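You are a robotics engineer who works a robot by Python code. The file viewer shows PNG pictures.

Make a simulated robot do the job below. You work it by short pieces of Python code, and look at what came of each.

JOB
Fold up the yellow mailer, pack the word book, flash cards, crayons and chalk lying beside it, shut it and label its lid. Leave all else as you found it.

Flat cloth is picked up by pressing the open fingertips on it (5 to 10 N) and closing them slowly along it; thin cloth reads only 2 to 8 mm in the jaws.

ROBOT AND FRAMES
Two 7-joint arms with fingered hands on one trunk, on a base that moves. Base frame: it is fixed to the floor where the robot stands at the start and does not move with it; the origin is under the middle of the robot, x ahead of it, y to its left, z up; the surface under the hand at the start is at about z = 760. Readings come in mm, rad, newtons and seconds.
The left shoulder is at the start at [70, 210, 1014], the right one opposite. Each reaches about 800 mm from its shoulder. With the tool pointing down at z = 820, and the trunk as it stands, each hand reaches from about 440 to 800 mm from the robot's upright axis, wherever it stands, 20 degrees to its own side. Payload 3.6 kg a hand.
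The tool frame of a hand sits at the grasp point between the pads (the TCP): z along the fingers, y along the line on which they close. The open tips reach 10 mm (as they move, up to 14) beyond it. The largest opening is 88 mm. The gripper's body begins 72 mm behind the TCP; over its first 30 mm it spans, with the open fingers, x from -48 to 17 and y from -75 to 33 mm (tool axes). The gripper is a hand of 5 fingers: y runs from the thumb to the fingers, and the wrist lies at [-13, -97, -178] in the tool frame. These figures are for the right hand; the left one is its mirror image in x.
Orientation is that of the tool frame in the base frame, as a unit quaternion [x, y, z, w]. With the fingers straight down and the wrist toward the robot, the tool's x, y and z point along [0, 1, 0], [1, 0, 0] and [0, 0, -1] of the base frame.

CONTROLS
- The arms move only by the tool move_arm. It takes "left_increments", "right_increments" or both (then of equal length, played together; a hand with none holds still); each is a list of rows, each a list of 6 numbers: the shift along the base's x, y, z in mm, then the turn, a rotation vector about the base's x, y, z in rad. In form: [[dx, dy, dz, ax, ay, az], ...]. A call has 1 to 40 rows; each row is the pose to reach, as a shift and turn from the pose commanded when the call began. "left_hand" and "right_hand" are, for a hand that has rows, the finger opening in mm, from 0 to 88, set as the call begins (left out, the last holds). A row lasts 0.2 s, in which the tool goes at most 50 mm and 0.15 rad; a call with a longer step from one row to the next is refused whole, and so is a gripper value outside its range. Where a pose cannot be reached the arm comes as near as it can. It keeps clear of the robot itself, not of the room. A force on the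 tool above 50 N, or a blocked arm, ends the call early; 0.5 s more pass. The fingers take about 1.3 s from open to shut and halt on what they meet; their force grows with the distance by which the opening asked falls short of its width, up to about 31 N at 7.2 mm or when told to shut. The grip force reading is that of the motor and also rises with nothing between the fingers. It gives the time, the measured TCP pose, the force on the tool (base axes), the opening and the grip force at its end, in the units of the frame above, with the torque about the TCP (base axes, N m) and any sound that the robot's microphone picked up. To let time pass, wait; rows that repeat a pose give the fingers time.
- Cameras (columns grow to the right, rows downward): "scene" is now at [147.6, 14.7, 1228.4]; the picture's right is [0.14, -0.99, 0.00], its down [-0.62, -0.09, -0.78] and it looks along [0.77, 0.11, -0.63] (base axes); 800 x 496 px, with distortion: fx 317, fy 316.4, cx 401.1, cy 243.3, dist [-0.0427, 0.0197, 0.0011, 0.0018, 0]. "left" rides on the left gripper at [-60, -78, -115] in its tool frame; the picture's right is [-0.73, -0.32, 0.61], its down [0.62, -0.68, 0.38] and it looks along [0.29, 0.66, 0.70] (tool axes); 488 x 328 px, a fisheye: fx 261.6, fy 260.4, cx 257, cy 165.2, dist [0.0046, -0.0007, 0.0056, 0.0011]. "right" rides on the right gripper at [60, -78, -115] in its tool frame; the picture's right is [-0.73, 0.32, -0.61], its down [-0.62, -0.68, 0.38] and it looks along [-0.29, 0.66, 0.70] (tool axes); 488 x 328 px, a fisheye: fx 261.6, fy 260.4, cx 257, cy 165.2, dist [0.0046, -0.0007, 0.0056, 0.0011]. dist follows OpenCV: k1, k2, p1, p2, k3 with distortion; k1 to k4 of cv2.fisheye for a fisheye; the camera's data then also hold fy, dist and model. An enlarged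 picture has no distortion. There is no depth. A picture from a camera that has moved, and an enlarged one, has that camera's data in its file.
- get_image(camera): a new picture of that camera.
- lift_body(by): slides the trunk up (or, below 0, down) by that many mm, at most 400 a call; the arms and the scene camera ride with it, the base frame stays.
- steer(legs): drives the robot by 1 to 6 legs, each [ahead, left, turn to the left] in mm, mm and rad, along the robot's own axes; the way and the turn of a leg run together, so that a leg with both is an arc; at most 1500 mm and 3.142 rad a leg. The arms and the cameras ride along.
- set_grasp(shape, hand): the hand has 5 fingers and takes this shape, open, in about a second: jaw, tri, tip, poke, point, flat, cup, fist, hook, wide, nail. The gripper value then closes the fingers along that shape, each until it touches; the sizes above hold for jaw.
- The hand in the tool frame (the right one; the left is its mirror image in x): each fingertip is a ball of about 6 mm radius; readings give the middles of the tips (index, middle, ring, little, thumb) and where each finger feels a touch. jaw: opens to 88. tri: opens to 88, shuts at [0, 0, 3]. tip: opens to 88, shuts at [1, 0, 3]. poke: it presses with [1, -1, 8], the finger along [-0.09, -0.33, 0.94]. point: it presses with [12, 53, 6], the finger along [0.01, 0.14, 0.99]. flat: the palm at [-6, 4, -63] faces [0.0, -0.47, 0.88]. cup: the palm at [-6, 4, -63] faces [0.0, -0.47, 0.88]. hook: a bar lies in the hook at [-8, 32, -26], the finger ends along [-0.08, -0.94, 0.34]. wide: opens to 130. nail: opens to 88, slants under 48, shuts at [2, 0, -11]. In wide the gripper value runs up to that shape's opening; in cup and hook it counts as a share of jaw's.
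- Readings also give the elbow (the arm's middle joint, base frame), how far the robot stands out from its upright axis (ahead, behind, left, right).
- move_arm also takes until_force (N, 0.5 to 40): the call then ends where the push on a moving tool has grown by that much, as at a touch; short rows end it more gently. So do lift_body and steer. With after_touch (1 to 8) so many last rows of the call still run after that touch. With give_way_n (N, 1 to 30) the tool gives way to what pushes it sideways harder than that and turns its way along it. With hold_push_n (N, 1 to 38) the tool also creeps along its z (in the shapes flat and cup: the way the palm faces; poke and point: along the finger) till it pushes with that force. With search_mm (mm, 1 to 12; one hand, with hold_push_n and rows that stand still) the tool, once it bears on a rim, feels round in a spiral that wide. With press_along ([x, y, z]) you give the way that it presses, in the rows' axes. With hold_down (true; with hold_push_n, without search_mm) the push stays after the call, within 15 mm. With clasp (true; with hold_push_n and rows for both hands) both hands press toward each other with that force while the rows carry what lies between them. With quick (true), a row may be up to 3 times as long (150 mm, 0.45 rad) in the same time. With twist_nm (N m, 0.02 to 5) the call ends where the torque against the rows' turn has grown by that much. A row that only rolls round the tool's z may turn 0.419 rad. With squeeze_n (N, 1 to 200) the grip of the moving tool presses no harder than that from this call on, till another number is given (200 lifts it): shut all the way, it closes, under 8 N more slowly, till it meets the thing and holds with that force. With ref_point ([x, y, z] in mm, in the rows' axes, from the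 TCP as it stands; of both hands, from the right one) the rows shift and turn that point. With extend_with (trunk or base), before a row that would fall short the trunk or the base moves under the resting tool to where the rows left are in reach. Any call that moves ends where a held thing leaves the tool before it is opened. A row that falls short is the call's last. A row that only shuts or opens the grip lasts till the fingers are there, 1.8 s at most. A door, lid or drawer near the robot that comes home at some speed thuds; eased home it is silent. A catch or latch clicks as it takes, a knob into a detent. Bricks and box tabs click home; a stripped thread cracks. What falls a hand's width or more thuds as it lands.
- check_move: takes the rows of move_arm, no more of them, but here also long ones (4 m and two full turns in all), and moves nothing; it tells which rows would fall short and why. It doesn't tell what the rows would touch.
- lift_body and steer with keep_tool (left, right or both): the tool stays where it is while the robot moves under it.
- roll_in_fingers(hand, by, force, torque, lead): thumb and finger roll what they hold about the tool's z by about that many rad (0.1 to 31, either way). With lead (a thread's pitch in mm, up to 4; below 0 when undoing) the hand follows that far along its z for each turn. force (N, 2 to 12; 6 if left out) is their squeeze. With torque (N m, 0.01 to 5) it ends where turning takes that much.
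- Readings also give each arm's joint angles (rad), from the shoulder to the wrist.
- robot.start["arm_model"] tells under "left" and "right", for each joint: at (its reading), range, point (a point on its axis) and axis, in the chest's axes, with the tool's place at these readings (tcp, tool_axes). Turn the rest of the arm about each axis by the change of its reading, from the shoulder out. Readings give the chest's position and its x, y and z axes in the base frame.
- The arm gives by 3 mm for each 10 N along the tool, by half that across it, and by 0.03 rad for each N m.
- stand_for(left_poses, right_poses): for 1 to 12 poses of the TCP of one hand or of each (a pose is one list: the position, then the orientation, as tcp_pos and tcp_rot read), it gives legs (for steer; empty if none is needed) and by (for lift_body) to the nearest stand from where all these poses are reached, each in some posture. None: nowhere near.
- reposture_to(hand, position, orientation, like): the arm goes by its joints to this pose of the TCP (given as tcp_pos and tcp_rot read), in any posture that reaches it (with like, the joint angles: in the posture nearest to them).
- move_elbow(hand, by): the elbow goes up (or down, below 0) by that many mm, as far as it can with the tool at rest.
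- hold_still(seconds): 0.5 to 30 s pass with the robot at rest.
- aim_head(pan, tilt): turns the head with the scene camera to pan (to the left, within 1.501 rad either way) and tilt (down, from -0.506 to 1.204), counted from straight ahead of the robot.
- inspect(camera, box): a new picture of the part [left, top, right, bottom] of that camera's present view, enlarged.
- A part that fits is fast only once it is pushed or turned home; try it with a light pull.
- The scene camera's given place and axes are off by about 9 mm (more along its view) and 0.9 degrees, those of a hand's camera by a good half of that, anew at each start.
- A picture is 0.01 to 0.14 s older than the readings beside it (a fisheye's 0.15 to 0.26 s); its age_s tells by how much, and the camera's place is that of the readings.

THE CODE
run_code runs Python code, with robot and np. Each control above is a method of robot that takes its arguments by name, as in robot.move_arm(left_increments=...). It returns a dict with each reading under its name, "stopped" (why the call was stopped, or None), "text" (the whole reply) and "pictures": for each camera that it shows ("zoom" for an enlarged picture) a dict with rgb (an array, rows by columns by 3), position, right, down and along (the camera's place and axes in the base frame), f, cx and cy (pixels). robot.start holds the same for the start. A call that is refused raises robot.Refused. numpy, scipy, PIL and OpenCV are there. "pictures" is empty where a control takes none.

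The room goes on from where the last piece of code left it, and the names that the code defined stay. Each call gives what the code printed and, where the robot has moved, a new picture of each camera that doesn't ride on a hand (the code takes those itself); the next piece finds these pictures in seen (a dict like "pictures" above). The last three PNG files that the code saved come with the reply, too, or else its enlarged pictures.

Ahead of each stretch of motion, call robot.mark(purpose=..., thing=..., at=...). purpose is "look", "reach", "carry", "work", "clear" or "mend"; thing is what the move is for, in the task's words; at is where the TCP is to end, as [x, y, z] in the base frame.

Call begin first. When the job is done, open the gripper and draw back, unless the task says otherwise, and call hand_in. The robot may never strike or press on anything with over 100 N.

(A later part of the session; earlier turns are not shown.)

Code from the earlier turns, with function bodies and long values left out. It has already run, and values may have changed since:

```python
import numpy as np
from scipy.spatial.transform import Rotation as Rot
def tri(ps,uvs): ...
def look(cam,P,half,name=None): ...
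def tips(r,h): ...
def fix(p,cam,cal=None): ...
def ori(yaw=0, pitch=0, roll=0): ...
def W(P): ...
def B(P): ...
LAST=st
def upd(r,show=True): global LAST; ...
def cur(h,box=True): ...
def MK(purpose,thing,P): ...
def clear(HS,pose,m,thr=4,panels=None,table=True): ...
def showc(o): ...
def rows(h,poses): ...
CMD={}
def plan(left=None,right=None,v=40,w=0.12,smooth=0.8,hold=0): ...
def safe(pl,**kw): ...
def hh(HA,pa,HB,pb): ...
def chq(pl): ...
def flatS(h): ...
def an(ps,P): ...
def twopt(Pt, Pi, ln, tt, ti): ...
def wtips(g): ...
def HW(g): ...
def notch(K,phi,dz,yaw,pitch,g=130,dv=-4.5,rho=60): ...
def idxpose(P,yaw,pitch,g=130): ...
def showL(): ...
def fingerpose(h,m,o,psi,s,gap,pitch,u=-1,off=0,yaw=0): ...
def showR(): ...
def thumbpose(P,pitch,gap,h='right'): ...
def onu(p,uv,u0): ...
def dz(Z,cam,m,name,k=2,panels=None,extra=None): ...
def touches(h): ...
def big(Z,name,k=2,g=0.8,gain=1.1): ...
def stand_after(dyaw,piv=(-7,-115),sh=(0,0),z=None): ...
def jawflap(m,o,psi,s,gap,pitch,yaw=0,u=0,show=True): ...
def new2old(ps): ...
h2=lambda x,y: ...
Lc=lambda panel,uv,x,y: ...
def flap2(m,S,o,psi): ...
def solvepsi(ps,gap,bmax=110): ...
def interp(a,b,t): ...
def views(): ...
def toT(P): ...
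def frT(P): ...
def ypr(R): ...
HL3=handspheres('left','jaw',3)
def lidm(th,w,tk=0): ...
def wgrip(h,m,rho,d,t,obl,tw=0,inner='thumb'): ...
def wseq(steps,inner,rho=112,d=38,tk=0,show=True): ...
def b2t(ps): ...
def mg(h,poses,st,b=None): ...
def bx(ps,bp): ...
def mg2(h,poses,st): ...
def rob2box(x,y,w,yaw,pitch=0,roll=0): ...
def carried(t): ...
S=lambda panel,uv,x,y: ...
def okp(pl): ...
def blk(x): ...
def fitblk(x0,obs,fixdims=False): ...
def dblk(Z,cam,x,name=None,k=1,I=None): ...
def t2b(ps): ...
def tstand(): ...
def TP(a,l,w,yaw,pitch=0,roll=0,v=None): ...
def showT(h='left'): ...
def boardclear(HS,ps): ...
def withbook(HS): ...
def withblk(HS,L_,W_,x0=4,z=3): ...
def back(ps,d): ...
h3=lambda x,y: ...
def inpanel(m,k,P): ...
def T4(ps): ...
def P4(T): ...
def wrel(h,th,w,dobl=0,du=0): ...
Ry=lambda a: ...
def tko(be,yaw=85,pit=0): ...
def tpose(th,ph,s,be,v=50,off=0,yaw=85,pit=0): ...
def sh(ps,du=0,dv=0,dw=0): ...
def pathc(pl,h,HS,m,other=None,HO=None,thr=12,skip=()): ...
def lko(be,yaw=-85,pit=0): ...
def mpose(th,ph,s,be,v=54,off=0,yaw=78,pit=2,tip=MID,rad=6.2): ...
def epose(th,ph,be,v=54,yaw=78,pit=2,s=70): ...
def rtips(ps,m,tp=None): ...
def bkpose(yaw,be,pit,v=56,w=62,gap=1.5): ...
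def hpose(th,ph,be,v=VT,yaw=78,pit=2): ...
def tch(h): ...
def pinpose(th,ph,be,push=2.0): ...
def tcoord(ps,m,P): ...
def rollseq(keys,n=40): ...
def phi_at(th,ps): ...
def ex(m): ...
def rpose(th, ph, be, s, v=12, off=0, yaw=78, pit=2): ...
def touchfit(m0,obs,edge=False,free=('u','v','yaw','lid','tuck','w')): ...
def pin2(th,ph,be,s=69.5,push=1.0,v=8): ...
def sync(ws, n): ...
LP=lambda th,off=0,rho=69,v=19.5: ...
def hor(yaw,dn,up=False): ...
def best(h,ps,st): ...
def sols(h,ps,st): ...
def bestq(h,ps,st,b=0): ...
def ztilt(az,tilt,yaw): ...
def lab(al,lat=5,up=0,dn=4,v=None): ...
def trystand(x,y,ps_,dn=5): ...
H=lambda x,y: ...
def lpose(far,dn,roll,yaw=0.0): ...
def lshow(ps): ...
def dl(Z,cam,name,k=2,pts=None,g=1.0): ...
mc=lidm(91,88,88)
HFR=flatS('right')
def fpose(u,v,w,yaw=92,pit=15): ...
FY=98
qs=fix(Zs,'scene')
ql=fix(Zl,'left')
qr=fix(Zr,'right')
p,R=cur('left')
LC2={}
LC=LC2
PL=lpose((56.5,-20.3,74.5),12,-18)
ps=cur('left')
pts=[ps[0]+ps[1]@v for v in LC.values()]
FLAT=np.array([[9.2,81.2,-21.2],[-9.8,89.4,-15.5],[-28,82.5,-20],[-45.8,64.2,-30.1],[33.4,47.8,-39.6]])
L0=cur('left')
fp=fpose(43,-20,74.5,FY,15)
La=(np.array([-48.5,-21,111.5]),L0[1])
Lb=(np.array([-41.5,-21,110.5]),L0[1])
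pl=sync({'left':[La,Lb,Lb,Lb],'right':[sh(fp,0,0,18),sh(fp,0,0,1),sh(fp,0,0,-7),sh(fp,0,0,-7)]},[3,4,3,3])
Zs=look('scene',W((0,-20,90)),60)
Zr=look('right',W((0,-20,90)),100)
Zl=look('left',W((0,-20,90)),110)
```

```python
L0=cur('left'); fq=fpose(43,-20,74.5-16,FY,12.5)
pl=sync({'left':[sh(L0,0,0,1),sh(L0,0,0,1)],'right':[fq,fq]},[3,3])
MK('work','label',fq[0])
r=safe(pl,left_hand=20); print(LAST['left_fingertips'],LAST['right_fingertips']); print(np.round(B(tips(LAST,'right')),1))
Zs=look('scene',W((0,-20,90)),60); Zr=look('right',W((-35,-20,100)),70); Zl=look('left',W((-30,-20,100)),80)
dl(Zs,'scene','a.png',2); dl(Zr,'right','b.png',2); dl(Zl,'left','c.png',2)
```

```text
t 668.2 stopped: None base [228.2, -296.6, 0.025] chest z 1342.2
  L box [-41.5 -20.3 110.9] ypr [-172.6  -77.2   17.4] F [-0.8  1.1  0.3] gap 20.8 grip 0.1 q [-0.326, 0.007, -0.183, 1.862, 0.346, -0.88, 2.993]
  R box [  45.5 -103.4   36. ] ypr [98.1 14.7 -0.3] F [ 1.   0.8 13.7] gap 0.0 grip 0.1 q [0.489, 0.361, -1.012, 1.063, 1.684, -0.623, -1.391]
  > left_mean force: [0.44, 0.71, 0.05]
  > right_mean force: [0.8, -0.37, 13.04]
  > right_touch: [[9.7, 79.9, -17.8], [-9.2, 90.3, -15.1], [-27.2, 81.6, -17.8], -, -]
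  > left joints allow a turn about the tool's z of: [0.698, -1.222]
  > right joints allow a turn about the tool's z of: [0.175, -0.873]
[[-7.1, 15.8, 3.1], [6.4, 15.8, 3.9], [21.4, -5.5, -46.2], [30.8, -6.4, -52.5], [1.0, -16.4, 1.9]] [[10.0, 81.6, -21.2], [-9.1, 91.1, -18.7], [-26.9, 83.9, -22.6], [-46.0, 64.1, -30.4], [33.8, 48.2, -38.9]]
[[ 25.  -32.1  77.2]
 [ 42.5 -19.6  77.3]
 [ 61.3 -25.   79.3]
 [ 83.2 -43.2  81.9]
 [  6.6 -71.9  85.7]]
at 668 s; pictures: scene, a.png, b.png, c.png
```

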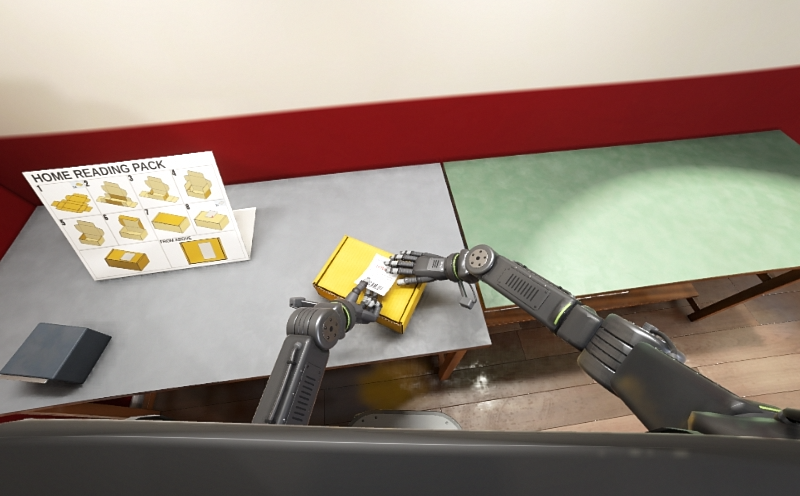

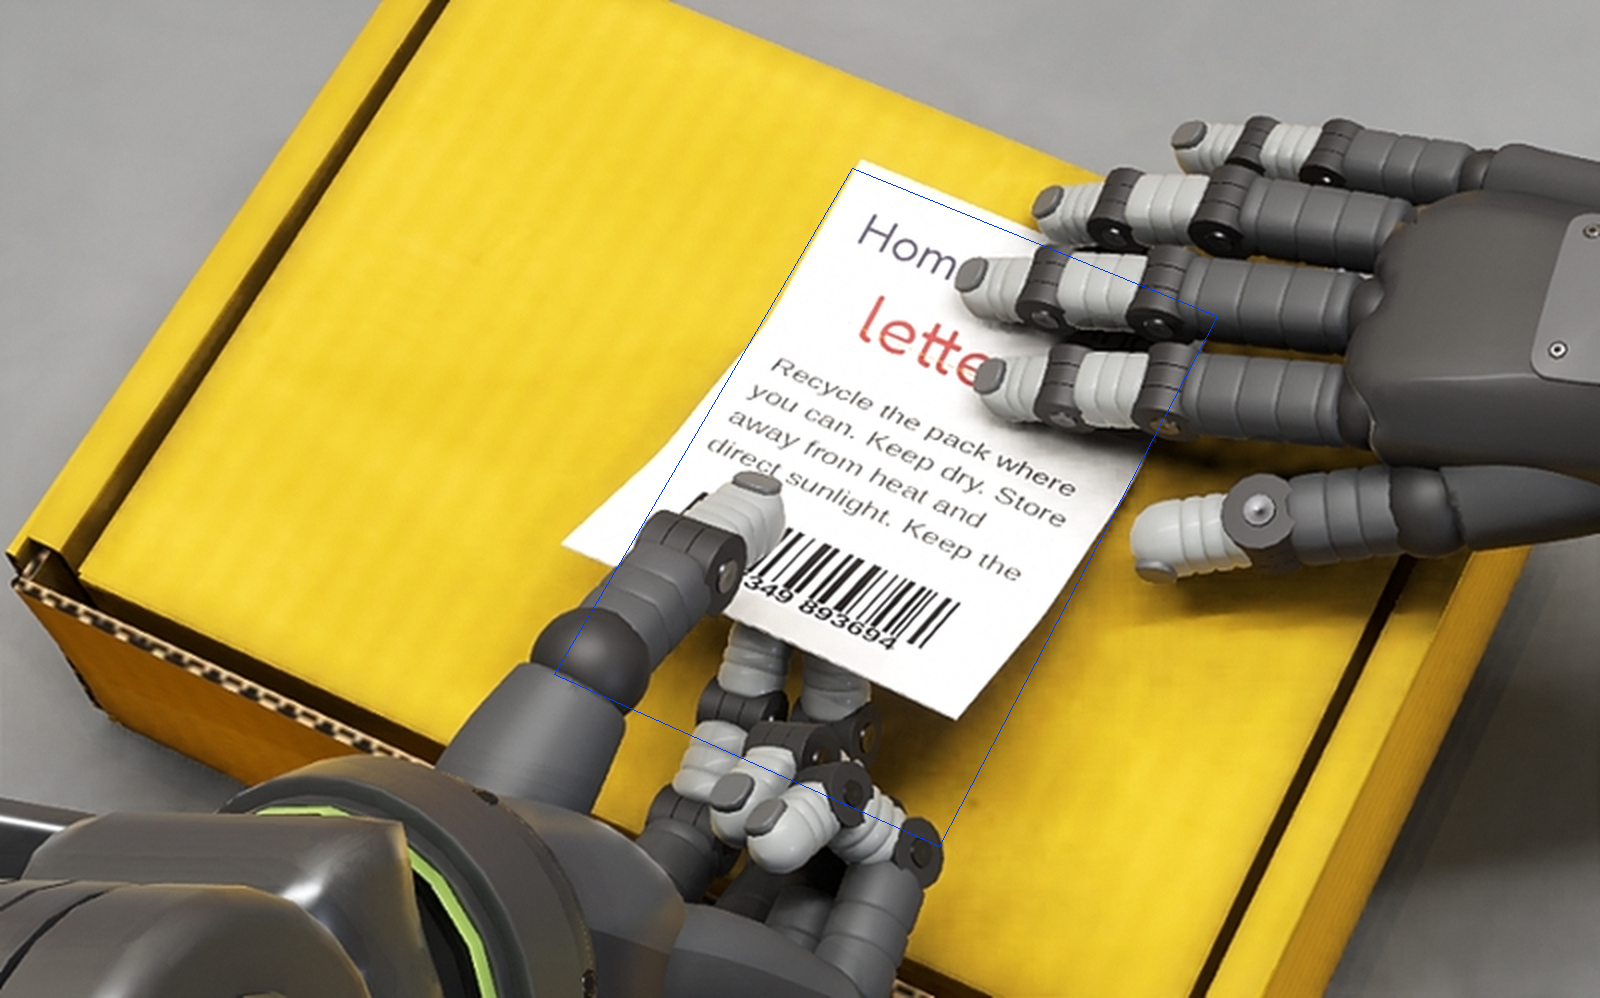

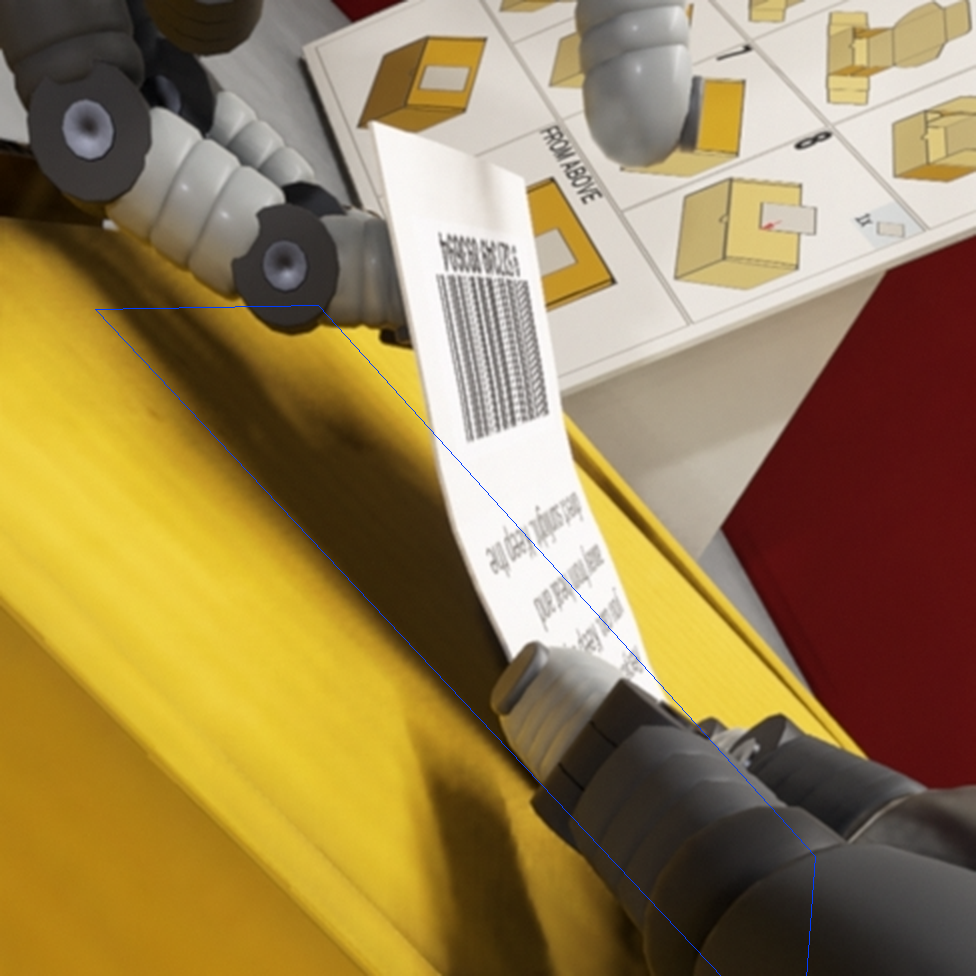

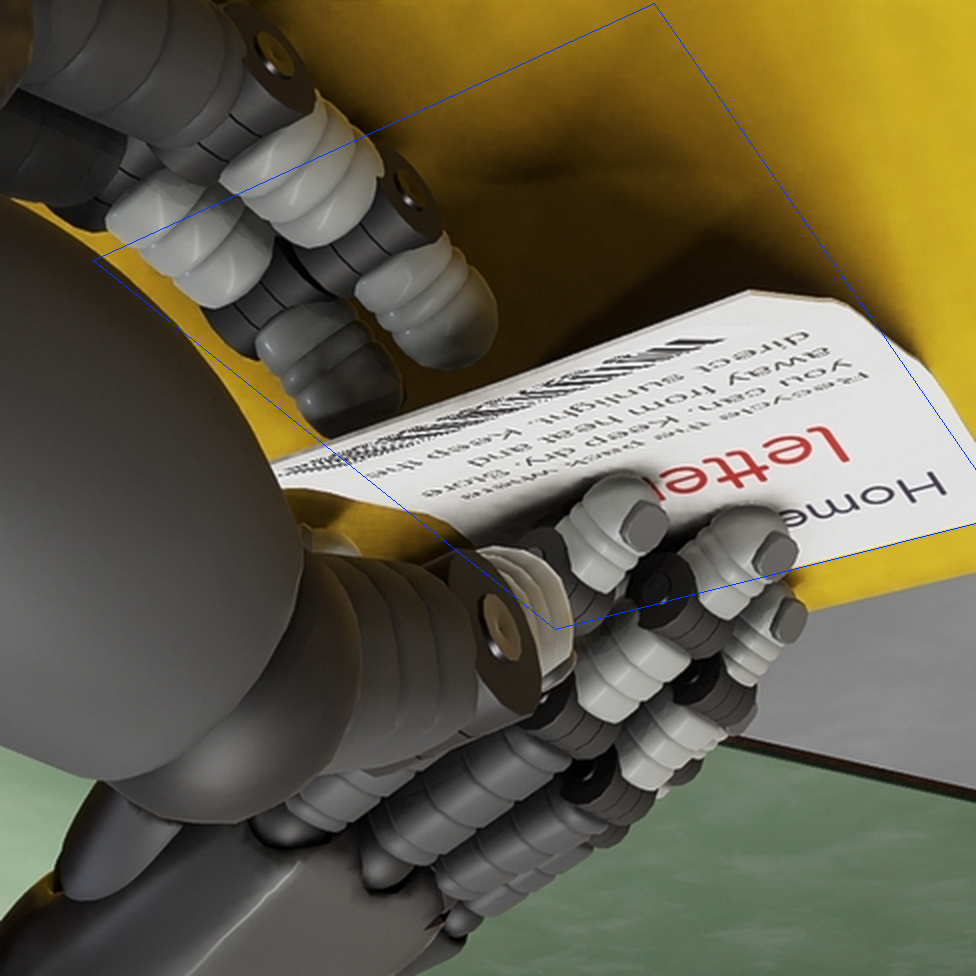

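```python
HFL=flatS('left'); FLATL=FLAT*[-1,1,1]
def fposeL(u,v,w,yaw=-30,pit=14):
    R=ori(yaw,pit,0); return (np.array([u,v,w+6.0])-R@FLATL[1],R)
L0=cur('left'); R0=cur('right')
def mid(Ra,Rb,t): return Rot.from_rotvec(Rot.from_matrix(Rb@Ra.T).as_rotvec()*t).as_matrix()@Ra
for yaw in (-15,-30):
    hp=fposeL(15,72,74.5,yaw); print(yaw,np.round(hp[0]),np.round(hp[0]+FLATL@hp[1].T).tolist(),showc(clear(HFL,hp,mc,8)))
    rv=Rot.from_matrix(hp[1]@L0[1].T).as_rotvec(); print('rv',np.round(rv,2),np.linalg.norm(rv),'z',np.round(L0[1][:,2],2))
    print([hh(HFL,hp,HFR,fpose(u,v,74.5,FY,13)) for u,v in [(40,14),(0,14),(-40,14)]])
    up=(np.array([hp[0][0],hp[0][1],112.]),hp[1])
    pl=plan(left=[(*sh(L0,-30,0,4),15),(np.array([-90,20,135.]),mid(L0[1],hp[1],0.3)),(np.array([-85,75,135.]),mid(L0[1],hp[1],0.7)),up],v=30,w=0.14,smooth=0.6)
    print(len(pl['left'])); chq(pl)
    chq(plan(left=[(*sh(L0,-30,0,4),15),(np.array([-90,20,135.]),mid(L0[1],hp[1],0.3)),(np.array([-85,75,135.]),mid(L0[1],hp[1],0.7)),up,sh(hp,0,0,-14)],v=30,w=0.14,smooth=0.6))
pathc(pl,'left',HL3,mc,R0,HFR,25)
```

```text
-15 [-68.  84.  44.] [[1.0, 56.0, 84.0], [15.0, 72.0, 80.0], [12.0, 92.0, 83.0], [-3.0, 114.0, 89.0], [-41.0, 42.0, 94.0]] middle_tip/lid:0.6 index_tip/lid:2.7 ring_tip/lid:2.8 middle/lid:3 index/lid:5.1 ring/lid:5.2 little_tip/bL:7.7 little_tip/iL:7.9
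rv [-1.91  0.42  1.8 ] 2.6556005712995816 z [ 0.98  0.06 -0.21]
[(44, 'index_tip', 'index_tip'), (29, 'index_tip', 'middle_tip'), (17, 'thumb_tip', 'middle_tip')]
23
left hand would fall short: row 6, 7, 8, 9, 10, 11, 12, 13, 14, 15, 16, 17, 18, 19, 20, 21, 22, 23 (row 6: the arm would meet the robot's body; short by 8.0 mm and 0.122 rad; another posture of the arm reaches the last pose; with extend_with the robot looks for a place from which the rows are in reach)
left hand would fall short: row 6, 7, 8, 9, 10, 11, 12, 13, 14, 15, 16, 17, 18, 19, 20, 21, 22, 23, 24, 25, 26 (row 6: the arm would meet the robot's body; short by 8.0 mm and 0.122 rad; another posture of the arm reaches the last pose; with extend_with the robot looks for a place from which the rows are in reach)
-30 [-62. 105.  44.] [[-3.0, 60.0, 84.0], [15.0, 72.0, 80.0], [17.0, 92.0, 83.0], [9.0, 117.0, 89.0], [-47.0, 58.0, 94.0]] middle_tip/lid:0.6 ring_tip/lid:2.7 index_tip/lid:2.8 middle/lid:3 ring/lid:5 index/lid:5.1 little_tip/oL:7.7 little_tip/bL:7.7
rv [-1.76  0.64  1.63] 2.480885795294393 z [ 0.98  0.06 -0.21]
[(49, 'index_tip', 'index_tip'), (33, 'index_tip', 'middle_tip'), (32, 'thumb_tip', 'middle_tip')]
22
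left hand would fall short: row 6, 7, 8, 9, 10, 11, 12, 13, 14, 15, 16, 17, 18, 19, 20, 21, 22 (row 6: the arm would meet the robot's body; short by 9.0 mm and 0.14 rad; another posture of the arm reaches the last pose; with extend_with the robot looks for a place from which the rows are in reach)
left hand would fall short: row 6, 7, 8, 9, 10, 11, 12, 13, 14, 15, 16, 17, 18, 19, 20, 21, 22, 23, 24, 25 (row 6: the arm would meet the robot's body; short by 8.0 mm and 0.122 rad; another posture of the arm reaches the last pose; with extend_with the robot looks for a place from which the rows are in reach)
0 [-44. -20. 111.] [-173.  -77.   17.] (48, 'ring_tip', 'thumb_tip') index/F:6.9 middle/F:7.2 middle/lid:8.8 middle/tuck:8.8
1 [-57. -20. 113.] [-173.  -77.   17.] (59, 'ring_tip', 'thumb_tip') middle/F:9.2 index/F:9.4 middle/lid:12.4 middle/tuck:12.4
2 [-70. -19. 115.] [-172.  -77.   18.] (71, 'ring_tip', 'thumb_tip') middle/F:14.1 index/F:14.9 middle/lid:19.6 middle/tuck:19.6
3 [-75. -13. 119.] [-166.  -74.   23.] (79, 'ring_tip', 'thumb_tip') index/F:20.3 middle/F:21.2
4 [-78.  -5. 122.] [-159.  -70.   27.] (85, 'ring_tip', 'thumb_tip') 
5 [-82.   2. 126.] [-152.  -65.   32.] (93, 'ring_tip', 'thumb_tip') 
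6 [-85.  10. 130.] [-143.  -60.   35.] (100, 'ring', 'thumb_tip') 
7 [-89.  17. 133.] [-134.  -53.   38.] (108, 'ring', 'thumb_tip') 
8 [-90.  25. 135.] [-125.  -46.   40.] (113, 'ring', 'thumb_tip') 
9 [-89.  32. 135.] [-115.  -38.   41.] (116, 'ring', 'thumb_tip') 
10 [-88.  40. 135.] [-104.  -30.   41.] (119, 'ring', 'index_tip') 
11 [-88.  47. 135.] [-94. -23.  40.] (122, 'middle', 'index_tip') 
12 [-87.  55. 135.] [-85. -16.  38.] (124, 'middle', 'index_tip') 
13 [-86.  62. 135.] [-76.  -9.  35.] (127, 'middle', 'index_tip') 
14 [-85.  70. 135.] [-67.  -4.  31.] (131, 'middle', 'index_tip') 
15 [-83.  77. 133.] [-60.   1.  27.] (134, 'middle', 'index_tip') 
16 [-79.  82. 129.] [-53.   5.  22.] (134, 'middle', 'index_tip') 
17 [-75.  88. 125.] [-47.   8.  17.] (135, 'middle', 'index_tip') 
18 [-71.  94. 121.] [-41.  11.  12.] (137, 'index', 'index_tip') 
19 [-66.  99. 117.] [-36.  13.   6.] (138, 'index', 'index_tip') 
20 [-63. 104. 113.] [-31.  14.   1.] (140, 'index', 'index_tip') thumb_tip/bL:24.8 thumb_tip/iL:24.8
21 [-62. 105. 112.] [-30.  14.   0.] (140, 'index', 'index_tip') thumb_tip/bL:23.9 thumb_tip/iL:23.9
at 668 s; pictures: scene
```

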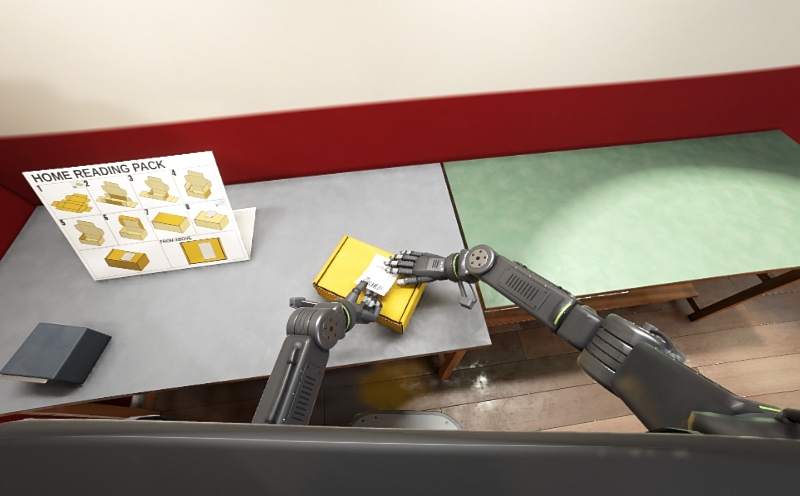

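```python
wa=np.array([-13,97,178.]); wa/=np.linalg.norm(wa)
def rollw(R,deg): return R@Rot.from_rotvec(wa*np.radians(deg)).as_matrix()
for yaw in (-30,-20):
    hp=fposeL(15,72,74.5,yaw); up=(np.array([hp[0][0],hp[0][1],112.]),hp[1])
    best=min(range(150,240,2),key=lambda a:np.linalg.norm(Rot.from_matrix(hp[1]@rollw(L0[1],a).T).as_rotvec()))
    dv=Rot.from_matrix(hp[1]@rollw(L0[1],best).T).as_rotvec(); print(best,np.round(np.degrees(dv)))
    Rt=lambda t:Rot.from_rotvec(dv*t).as_matrix()@rollw(L0[1],best*t)
    P1=L0[0]+[-30,0,4]; C=np.array([-100,40,150.])
    wp=[(*sh(L0,-30,0,4),15)]+[((1-t)**2*P1+2*t*(1-t)*C+t*t*up[0],Rt(t)) for t in np.linspace(0.125,1,8)]
    pl=plan(left=wp,v=30,w=0.14,smooth=0.6); print(len(pl['left'])); chq(pl); chq(plan(left=wp+[sh(hp,0,0,-14)],v=30,w=0.14,smooth=0.6))
    if yaw==-30: WP30=wp; pathc(pl,'left',HL3,mc,R0,HFR,25)
```

```text
218 [-13.  12. -17.]
32
left hand would fall short: row 27, 28, 29, 30, 31, 32 (row 27: the arm would meet the robot's body; short by 2.0 mm and 2.531 rad; another posture of the arm reaches the last pose; with extend_with the robot looks for a place from which the rows are in reach)
left hand would fall short: row 27, 28, 29, 30, 31, 32, 33, 34, 35 (row 27: the arm would meet the robot's body; short by 2.0 mm and 2.566 rad; another posture of the arm reaches the last pose; with extend_with the robot looks for a place from which the rows are in reach)
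0 [-44. -20. 111.] [-173.  -77.   17.] (48, 'ring_tip', 'thumb_tip') index/F:6.9 middle/F:7.2 middle/lid:8.8 middle/tuck:8.8
1 [-57. -20. 113.] [-173.  -77.   17.] (60, 'ring_tip', 'thumb_tip') middle/F:9.2 index/F:9.4 middle/lid:12.5 middle/tuck:12.5
2 [-70. -20. 115.] [-174.  -77.   16.] (71, 'ring_tip', 'thumb_tip') middle/F:13.4 index/F:14.5 middle/lid:18.8 middle/tuck:18.8
3 [-73. -16. 117.] [-179.  -78.   12.] (78, 'ring_tip', 'thumb_tip') middle/F:16.2 index/F:17.2 middle/lid:21.6 middle/tuck:21.6
4 [-75. -11. 119.] [176. -78.   6.] (83, 'ring_tip', 'thumb_tip') middle/F:18 index/F:20.1 ring/F:23.8 middle/lid:24
5 [-77.  -7. 121.] [170. -77.   1.] (89, 'ring_tip', 'thumb_tip') middle/F:20.2 index/F:24.3
6 [-78.  -3. 123.] [164. -76.  -4.] (94, 'ring_tip', 'thumb_tip') middle/F:22.4
7 [-79.   1. 125.] [158. -75.  -9.] (99, 'ring_tip', 'thumb_tip') middle/F:24.7
8 [-80.   6. 126.] [152. -73. -14.] (105, 'middle_tip', 'thumb_tip') 
9 [-82.  10. 128.] [146. -71. -19.] (108, 'index_tip', 'index_tip') 
10 [-82.  15. 129.] [139. -68. -23.] (110, 'index_tip', 'index_tip') 
11 [-83.  19. 130.] [131. -65. -27.] (113, 'index_tip', 'index_tip') 
12 [-83.  23. 130.] [123. -61. -31.] (115, 'index_tip', 'index_tip') 
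13 [-83.  28. 131.] [115. -56. -34.] (117, 'index_tip', 'index_tip') 
14 [-83.  32. 131.] [106. -51. -37.] (119, 'index_tip', 'index_tip') 
15 [-83.  37. 131.] [ 96. -45. -39.] (121, 'index_tip', 'index_tip') 
16 [-83.  41. 132.] [ 86. -39. -40.] (123, 'index_tip', 'index_tip') 
17 [-83.  46. 131.] [ 76. -32. -41.] (125, 'index_tip', 'index_tip') 
18 [-82.  50. 131.] [ 66. -26. -41.] (126, 'index_tip', 'index_tip') 
19 [-81.  55. 130.] [ 55. -20. -40.] (128, 'index_tip', 'index_tip') 
20 [-80.  59. 130.] [ 46. -14. -38.] (129, 'index_tip', 'index_tip') 
21 [-79.  64. 129.] [ 36.  -8. -36.] (130, 'index_tip', 'index_tip') 
22 [-78.  68. 128.] [ 27.  -4. -33.] (132, 'index_tip', 'index_tip') 
23 [-77.  73. 126.] [ 19.   0. -30.] (133, 'index_tip', 'index_tip') 
24 [-75.  77. 125.] [ 11.   4. -26.] (134, 'index_tip', 'index_tip') 
25 [-73.  82. 123.] [  4.   7. -23.] (136, 'index_tip', 'index_tip') 
26 [-71.  86. 121.] [ -3.   9. -18.] (137, 'index_tip', 'index_tip') 
27 [-69.  91. 119.] [-10.  11. -14.] (138, 'index', 'index_tip') 
28 [-67.  95. 117.] [-17.  13. -10.] (139, 'index', 'index_tip') 
29 [-64. 100. 115.] [-23.  14.  -5.] (140, 'index', 'index_tip') 
30 [-62. 104. 112.] [-29.  14.  -1.] (140, 'index', 'index_tip') thumb_tip/bL:24.5 thumb_tip/iL:24.5
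31 [-62. 105. 112.] [-30.  14.   0.] (140, 'index', 'index_tip') thumb_tip/bL:23.9 thumb_tip/iL:23.9
212 [-10.   9. -11.]
31
left hand would fall short: row 27, 28, 29, 30, 31 (row 27: the arm would meet the robot's body; short by 2.0 mm and 2.513 rad; another posture of the arm reaches the last pose; with extend_with the robot looks for a place from which the rows are in reach)
left hand would fall short: row 26, 27, 28, 29, 30, 31, 32, 33 (row 26: the arm would meet the robot's body; short by 2.0 mm and 2.566 rad; another posture of the arm reaches the last pose; with extend_with the robot looks for a place from which the rows are in reach)
at 668 s; pictures: scene
```

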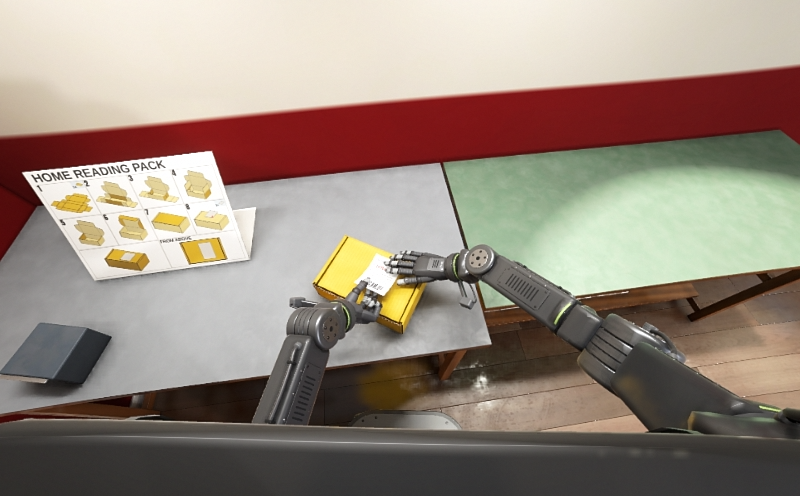

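```python
L0=cur('left')
pl=plan(left=[sh(L0,-22,0,1),(L0[0]+[-40,6,8],rollw(L0[1],10))],v=14,w=0.1,smooth=0.5)
MK('clear','label',L0[0]+[-40,6,8])
r=safe(pl)
Zs=look('scene',W((0,-20,90)),60); Zr=look('right',W((-35,-20,85)),70); Zl=look('left',W((-10,-20,80)),100)
dl(Zs,'scene','a.png',2); dl(Zr,'right','b.png',2); dl(Zl,'left','c.png',2)
```

```text
t 670.3 stopped: None base [228.2, -296.5, 0.025] chest z 1341.6
  L box [-82.2 -13.3 119.9] ypr [-179.1  -78.4    9.6] F [-1.4  1.3  1.6] gap 20.2 grip 0.0 q [-0.435, 0.12, -0.201, 1.981, 0.34, -0.852, 2.911]
  R box [  45.5 -102.    38.4] ypr [98.  15.  -0.5] F [ 0.5  0.9 17. ] gap 80.4 grip 0.0 q [0.487, 0.367, -1.014, 1.073, 1.677, -0.614, -1.379]
  > right_touch: [[10.1, 78.6, -17.4], [-9.0, 89.7, -15.3], [-26.2, 80.6, -16.8], -, -]
  > left joints allow a turn about the tool's z of: [0.873, -2.443]
at 670 s; pictures: scene, a.png, b.png, c.png
```

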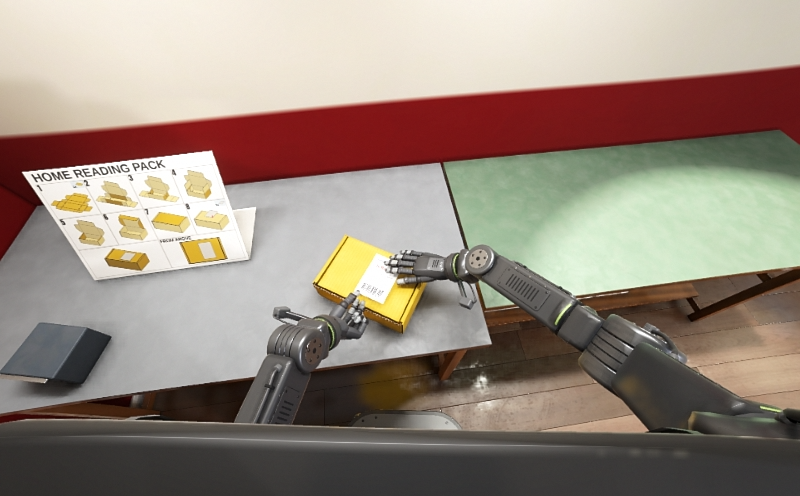

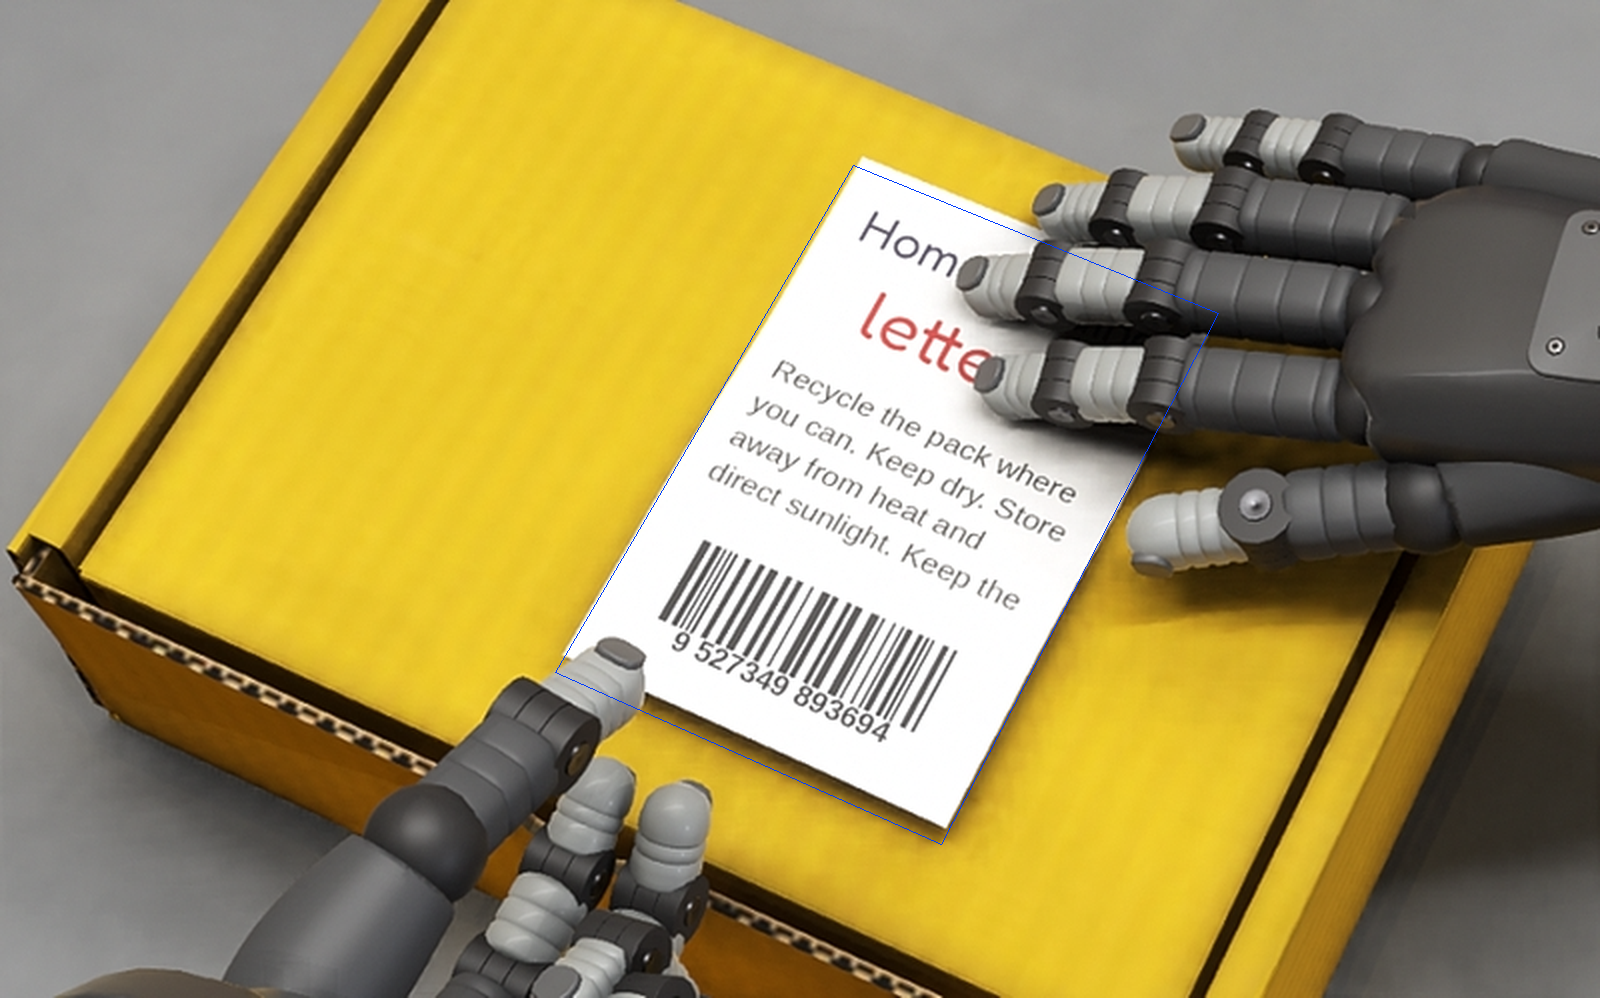

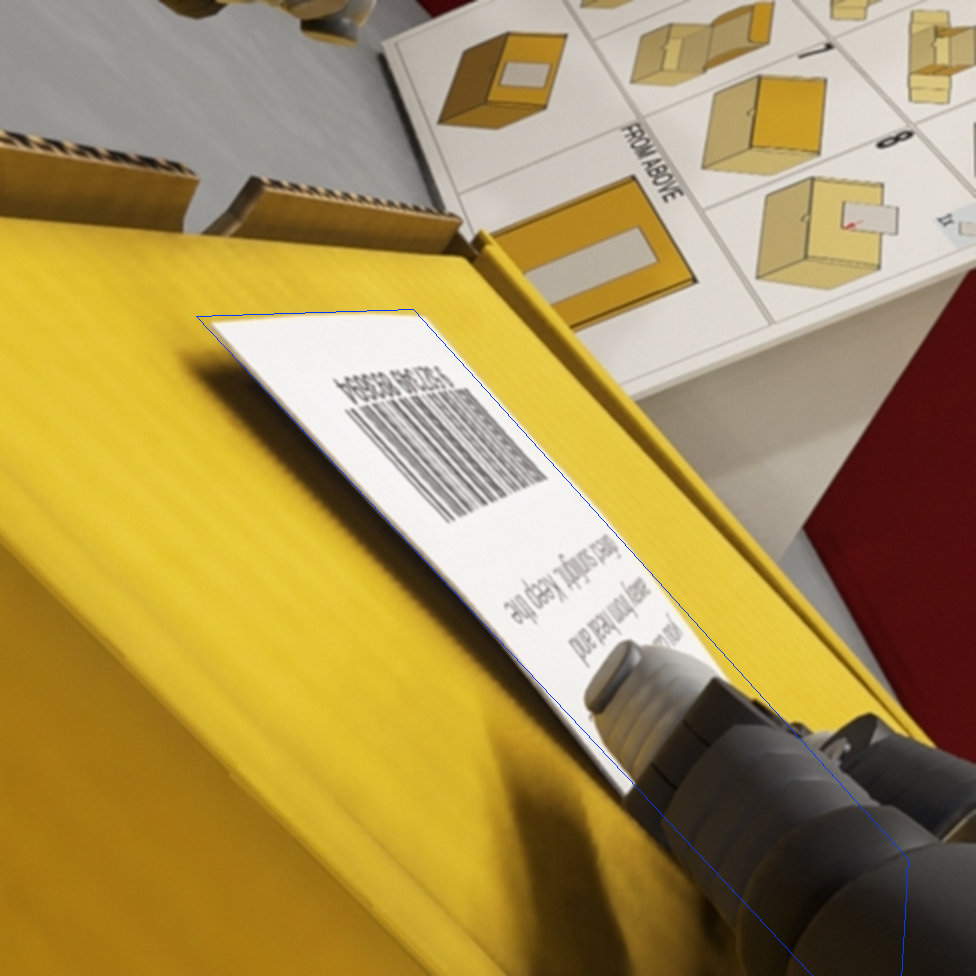

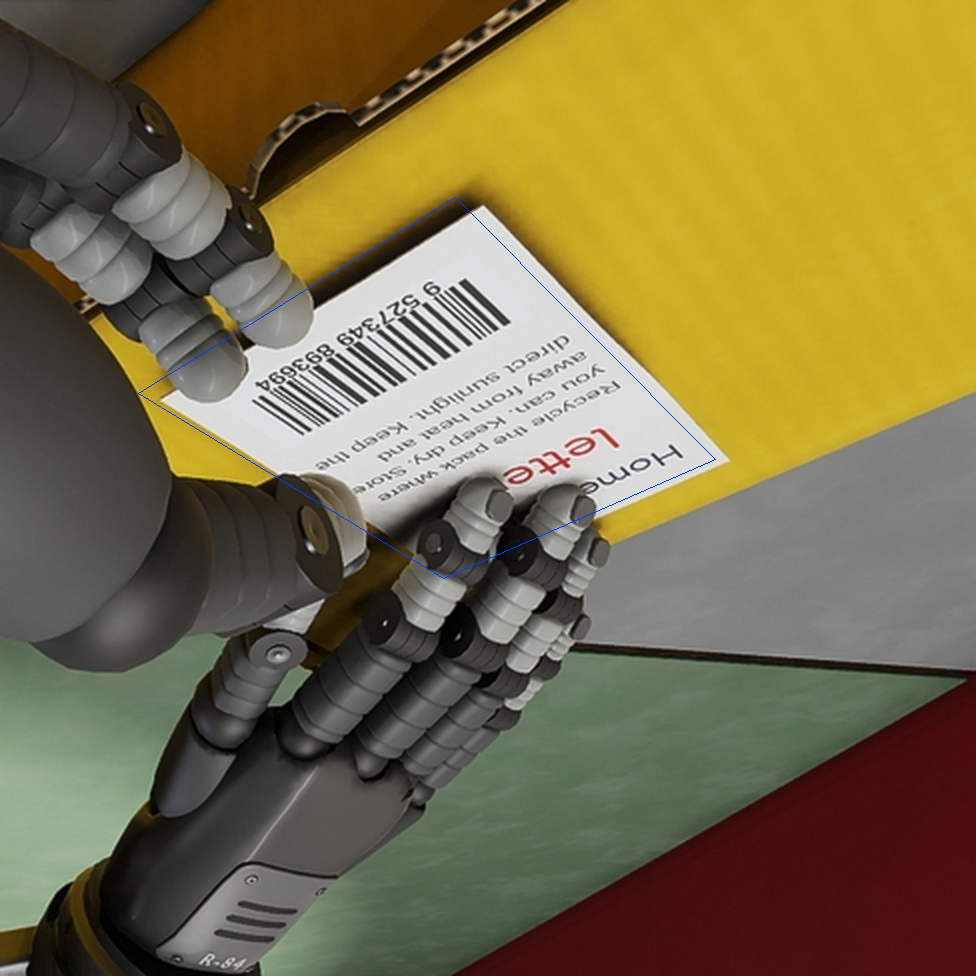

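```python
_rows0=rows
def rows(h,ps):
    X=np.array(_rows0(h,ps)); prev=np.zeros(3)
    for x in X:
        v=x[3:]; n=np.linalg.norm(v)
        if n>1:
            alt=v*(n-2*np.pi)/n
            if np.linalg.norm(alt-prev)<np.linalg.norm(v-prev): x[3:]=alt
        prev=x[3:].copy()
    return X.tolist()
L0=cur('left'); R0=cur('right')
hp=fposeL(15,72,74.5,-25); up=(np.array([hp[0][0],hp[0][1],108.]),hp[1])
best=min(range(150,240,2),key=lambda a:np.linalg.norm(Rot.from_matrix(hp[1]@rollw(L0[1],a).T).as_rotvec()))
dv=Rot.from_matrix(hp[1]@rollw(L0[1],best).T).as_rotvec(); print(best,np.round(np.degrees(dv)))
Rt=lambda t:Rot.from_rotvec(dv*t).as_matrix()@rollw(L0[1],best*t)
C=np.array([-95,45,140.])
wp=[((1-t)**2*L0[0]+2*t*(1-t)*C+t*t*up[0],Rt(t)) for t in np.linspace(0.125,1,8)]
pl=plan(left=wp,v=30,w=0.142,smooth=0.5); print(len(pl['left'])); X=np.array(rows('left',pl['left'])); print(np.round(np.linalg.norm(np.diff(X[:,3:],axis=0),axis=1),3))
chq(pl); chq(plan(left=wp+[sh(hp,0,0,-14)],v=30,w=0.142,smooth=0.5))
print(min(hh(HL3,ps,HFR,R0)[0] for ps in pl['left']),min(min(clear(HL3,ps,mc,60).values()) for ps in pl['left']))
print([hh(HFL,hp,HFR,fpose(u,v,74.5,FY,13)) for u,v in [(40,14),(0,14),(-40,14)]])
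```

```text
206 [-12.  11. -14.]
27
[0.14 0.14 0.14 0.14 0.14 0.14 0.14 0.14 0.14 0.14 0.14 0.14 0.14 0.14 0.14 0.14 0.14 0.14 0.14 0.14 0.14 0.14 0.15 0.15 0.14 0.04]
every row is in reach
every row is in reach
87 21.6
[(47, 'index_tip', 'index_tip'), (31, 'index_tip', 'middle_tip'), (27, 'thumb_tip', 'middle_tip')]
at 670 s; pictures: scene
```

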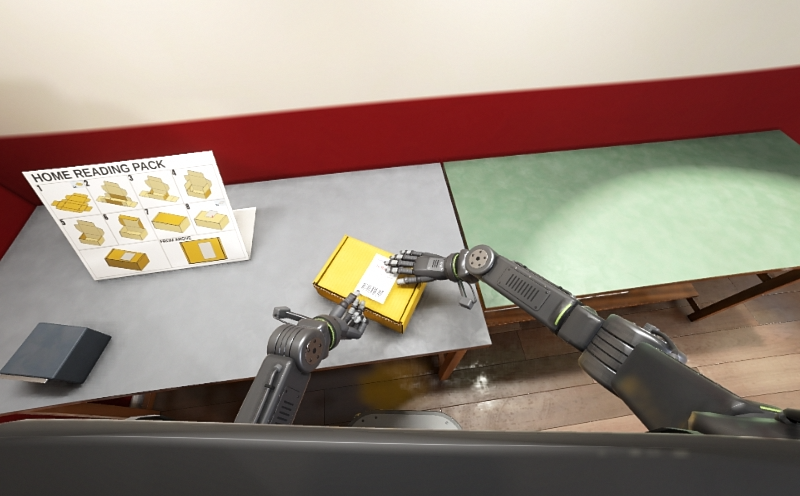

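```python
MK('reach','yellow mailer',hp[0])
r=safe(pl)
if r is not None and r['stopped'] is None:
    r=robot.set_grasp(shape='flat',hand='left'); upd(r); CMD['left']=None
    hq=fposeL(15,72,74.5-12,-25,12.5)
    pl=plan(left=[sh(hp,0,0,8),(*hq,7)],v=25,w=0.1,smooth=0.4,hold=1)
    r=safe(pl,left_hand=88); print(np.round(B(tips(LAST,'left')),1))
Zs=look('scene',W((0,0,90)),75); dl(Zs,'scene','a.png',2)
```

```text
t 677.0 stopped: None base [228.2, -296.5, 0.025] chest z 1341.2
  L box [-64.2  99.6 105.3] ypr [-24.8  14.1  -0.1] F [0.2 0.2 0. ] gap 20.2 grip 0.1 q [0.838, 1.016, -1.703, 1.632, 0.504, 0.017, 0.525]
  R box [  45.2 -100.9   40.3] ypr [98.  15.  -0.7] F [ 0.6  1.5 18.1] gap 80.4 grip 0.1 q [0.483, 0.367, -1.011, 1.075, 1.682, -0.616, -1.389]
  > right_touch: [[9.4, 79.2, -16.4], [-9.1, 88.2, -14.3], [-28.4, 80.6, -16.3], -, -]
  > left joints allow a turn about the tool's z of: [4.712, -2.094]
t 677.9 stopped: None base [228.2, -296.6, 0.025] chest z 1341.2
  L box [-63.7  99.3 105.1] ypr [-24.8  14.1  -0.1] F [-0.3  0.5 -0.6] gap 80.8 grip 0.1 q [0.84, 1.014, -1.703, 1.63, 0.504, 0.017, 0.525]
  R box [  45.4 -100.9   40.2] ypr [98.  15.  -0.7] F [ 0.5  1.1 18.7] gap 80.4 grip 0.0 q [0.485, 0.367, -1.011, 1.073, 1.682, -0.616, -1.388]
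  > right_touch: [[9.9, 78.8, -16.3], [-9.0, 88.5, -14.3], [-27.1, 80.4, -16.6], -, -]
t 680.0 stopped: None base [228.2, -296.5, 0.025] chest z 1341.9
  L box [-64.9  97.5  38.2] ypr [-25.   13.4   0.4] F [-0.3  0.1  5.2] gap 80.8 grip 0.0 q [0.707, 0.859, -1.66, 1.356, 0.476, 0.133, 0.492]
  R box [  45.  -102.2   39.9] ypr [98.  15.1 -0.6] F [ 0.3  1.3 18.2] gap 0.0 grip 0.0 q [0.485, 0.365, -1.011, 1.073, 1.684, -0.614, -1.391]
  > left_touch: [[-10.5, 80.7, -16.8], [8.9, 90.2, -15.1], [27.8, 82.2, -16.9], -, -]
  > right_touch: [-, [-8.3, 87.7, -12.7], [-27.2, 79.8, -15.0], -, -]
  > left joints allow a turn about the tool's z of: [4.712, -1.92]
[[ -2.2  57.1  77.1]
 [ 14.8  69.5  78.2]
 [ 14.6  89.7  77.9]
 [  4.3 115.6  83.4]
 [-45.3  50.   87.8]]
at 680 s; pictures: scene, a.png
```

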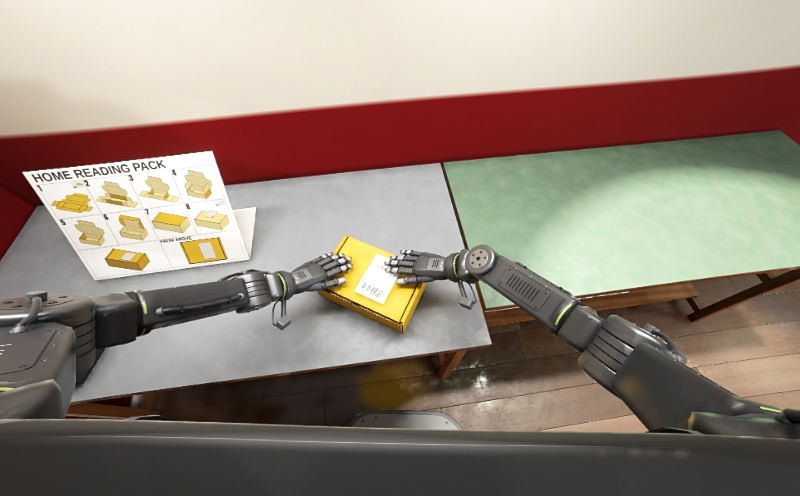

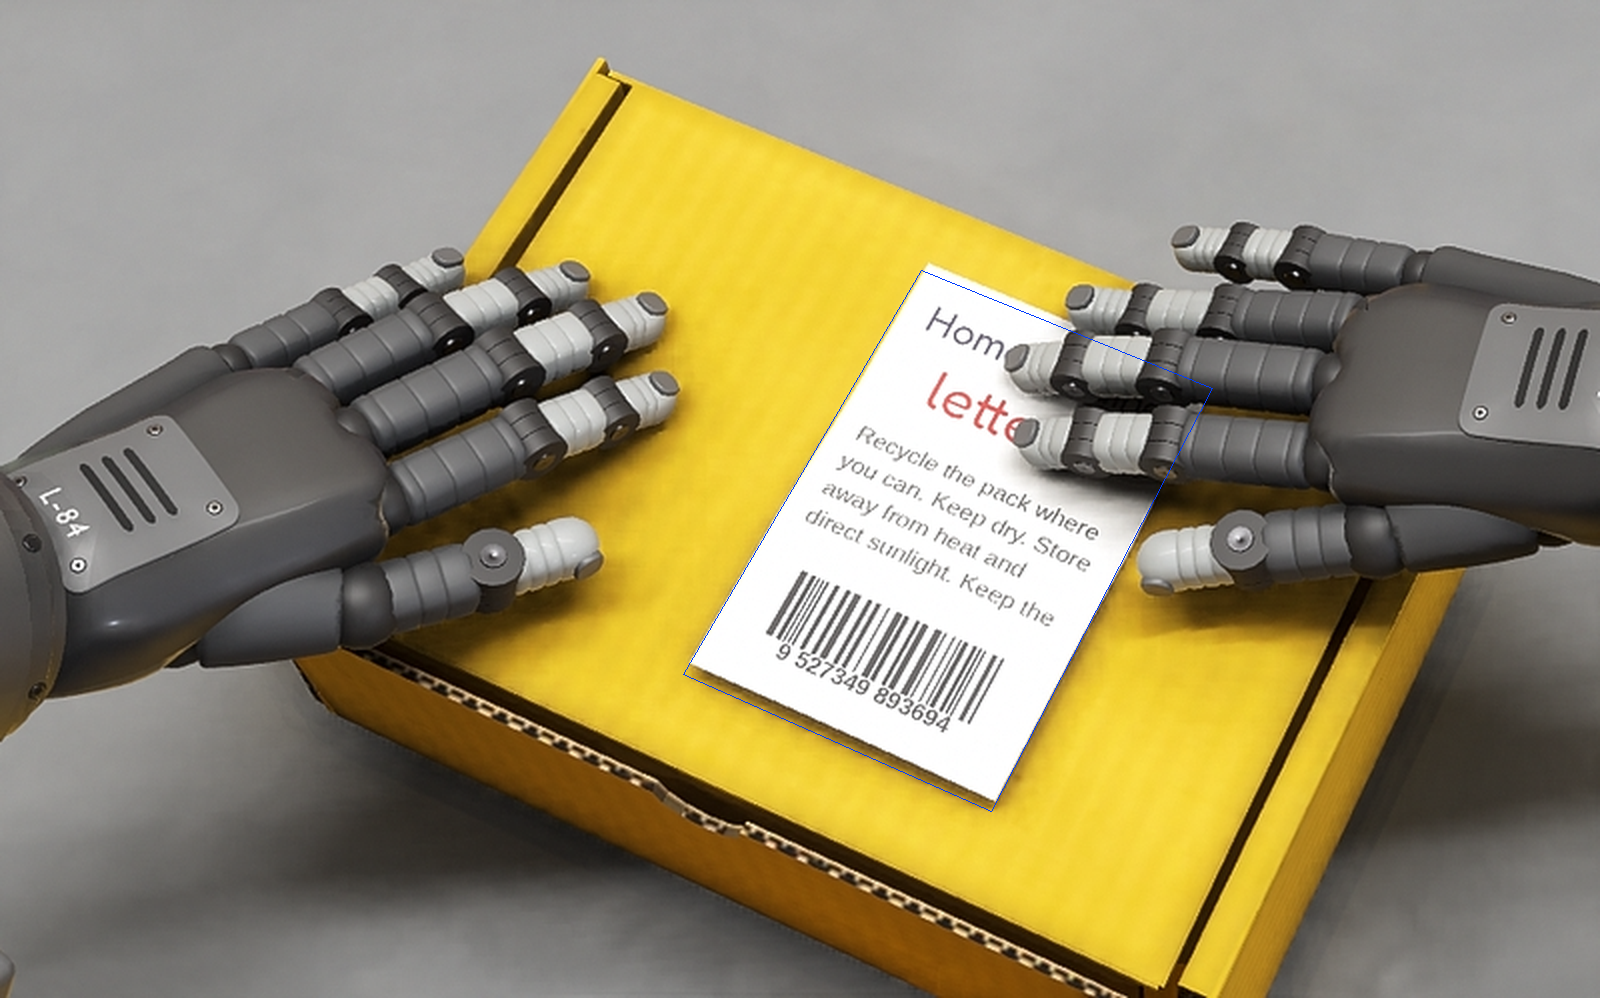

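```python
hq=fposeL(15,72,74.5-18,-25,11.5)
pl=sync({'left':[hq,hq],'right':[fpose(43,-20,64,FY,13),fpose(18,-18,63.5,FY,13)]},[2,4])
MK('work','label',fpose(18,-18,72,FY,13)[0])
r=safe(pl); print(np.round(B(tips(LAST,'right')),1)); print(np.round(B(tips(LAST,'left')),1))
Zs=look('scene',W((0,0,90)),75); dl(Zs,'scene','a.png',2)
Zr=look('right',W((-35,-20,85)),70); dl(Zr,'right','b.png',2); Zl=look('left',W((0,-20,75)),70); dl(Zl,'left','c.png',2)
```

```text
t 681.8 stopped: None base [228.2, -296.6, 0.025] chest z 1342.4
  L box [-63.7  97.5  38.8] ypr [-25.1  13.9   0.5] F [-2.8  0.6 14. ] gap 0.0 grip 0.1 q [0.7, 0.857, -1.649, 1.351, 0.473, 0.141, 0.487]
  R box [  22.5 -100.3   41.2] ypr [96.9 15.1 -0.4] F [ 4.9 -0.1 13.7] gap 0.0 grip 0.0 q [0.468, 0.41, -1.087, 1.187, 1.623, -0.527, -1.255]
  > left_touch: [[-10.1, 79.8, -16.2], [8.8, 88.3, -13.9], [27.2, 80.7, -16.1], -, -]
  > right_touch: [-, [-12.8, 87.4, -11.5], -, -, -]
  > left joints allow a turn about the tool's z of: [4.712, -1.92]
  > right joints allow a turn about the tool's z of: [0.175, -1.222]
[[  3.6 -28.8  82.4]
 [ 25.1 -18.   78.9]
 [ 41.  -23.3  82.9]
 [ 61.3 -41.2  87.6]
 [-15.8 -68.3  91.1]]
[[ -1.4  57.1  78.3]
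 [ 15.6  70.6  78. ]
 [ 15.3  90.   78.6]
 [  5.7 115.1  85.6]
 [-44.6  50.2  88.7]]
at 682 s; pictures: scene, a.png, b.png, c.png
```

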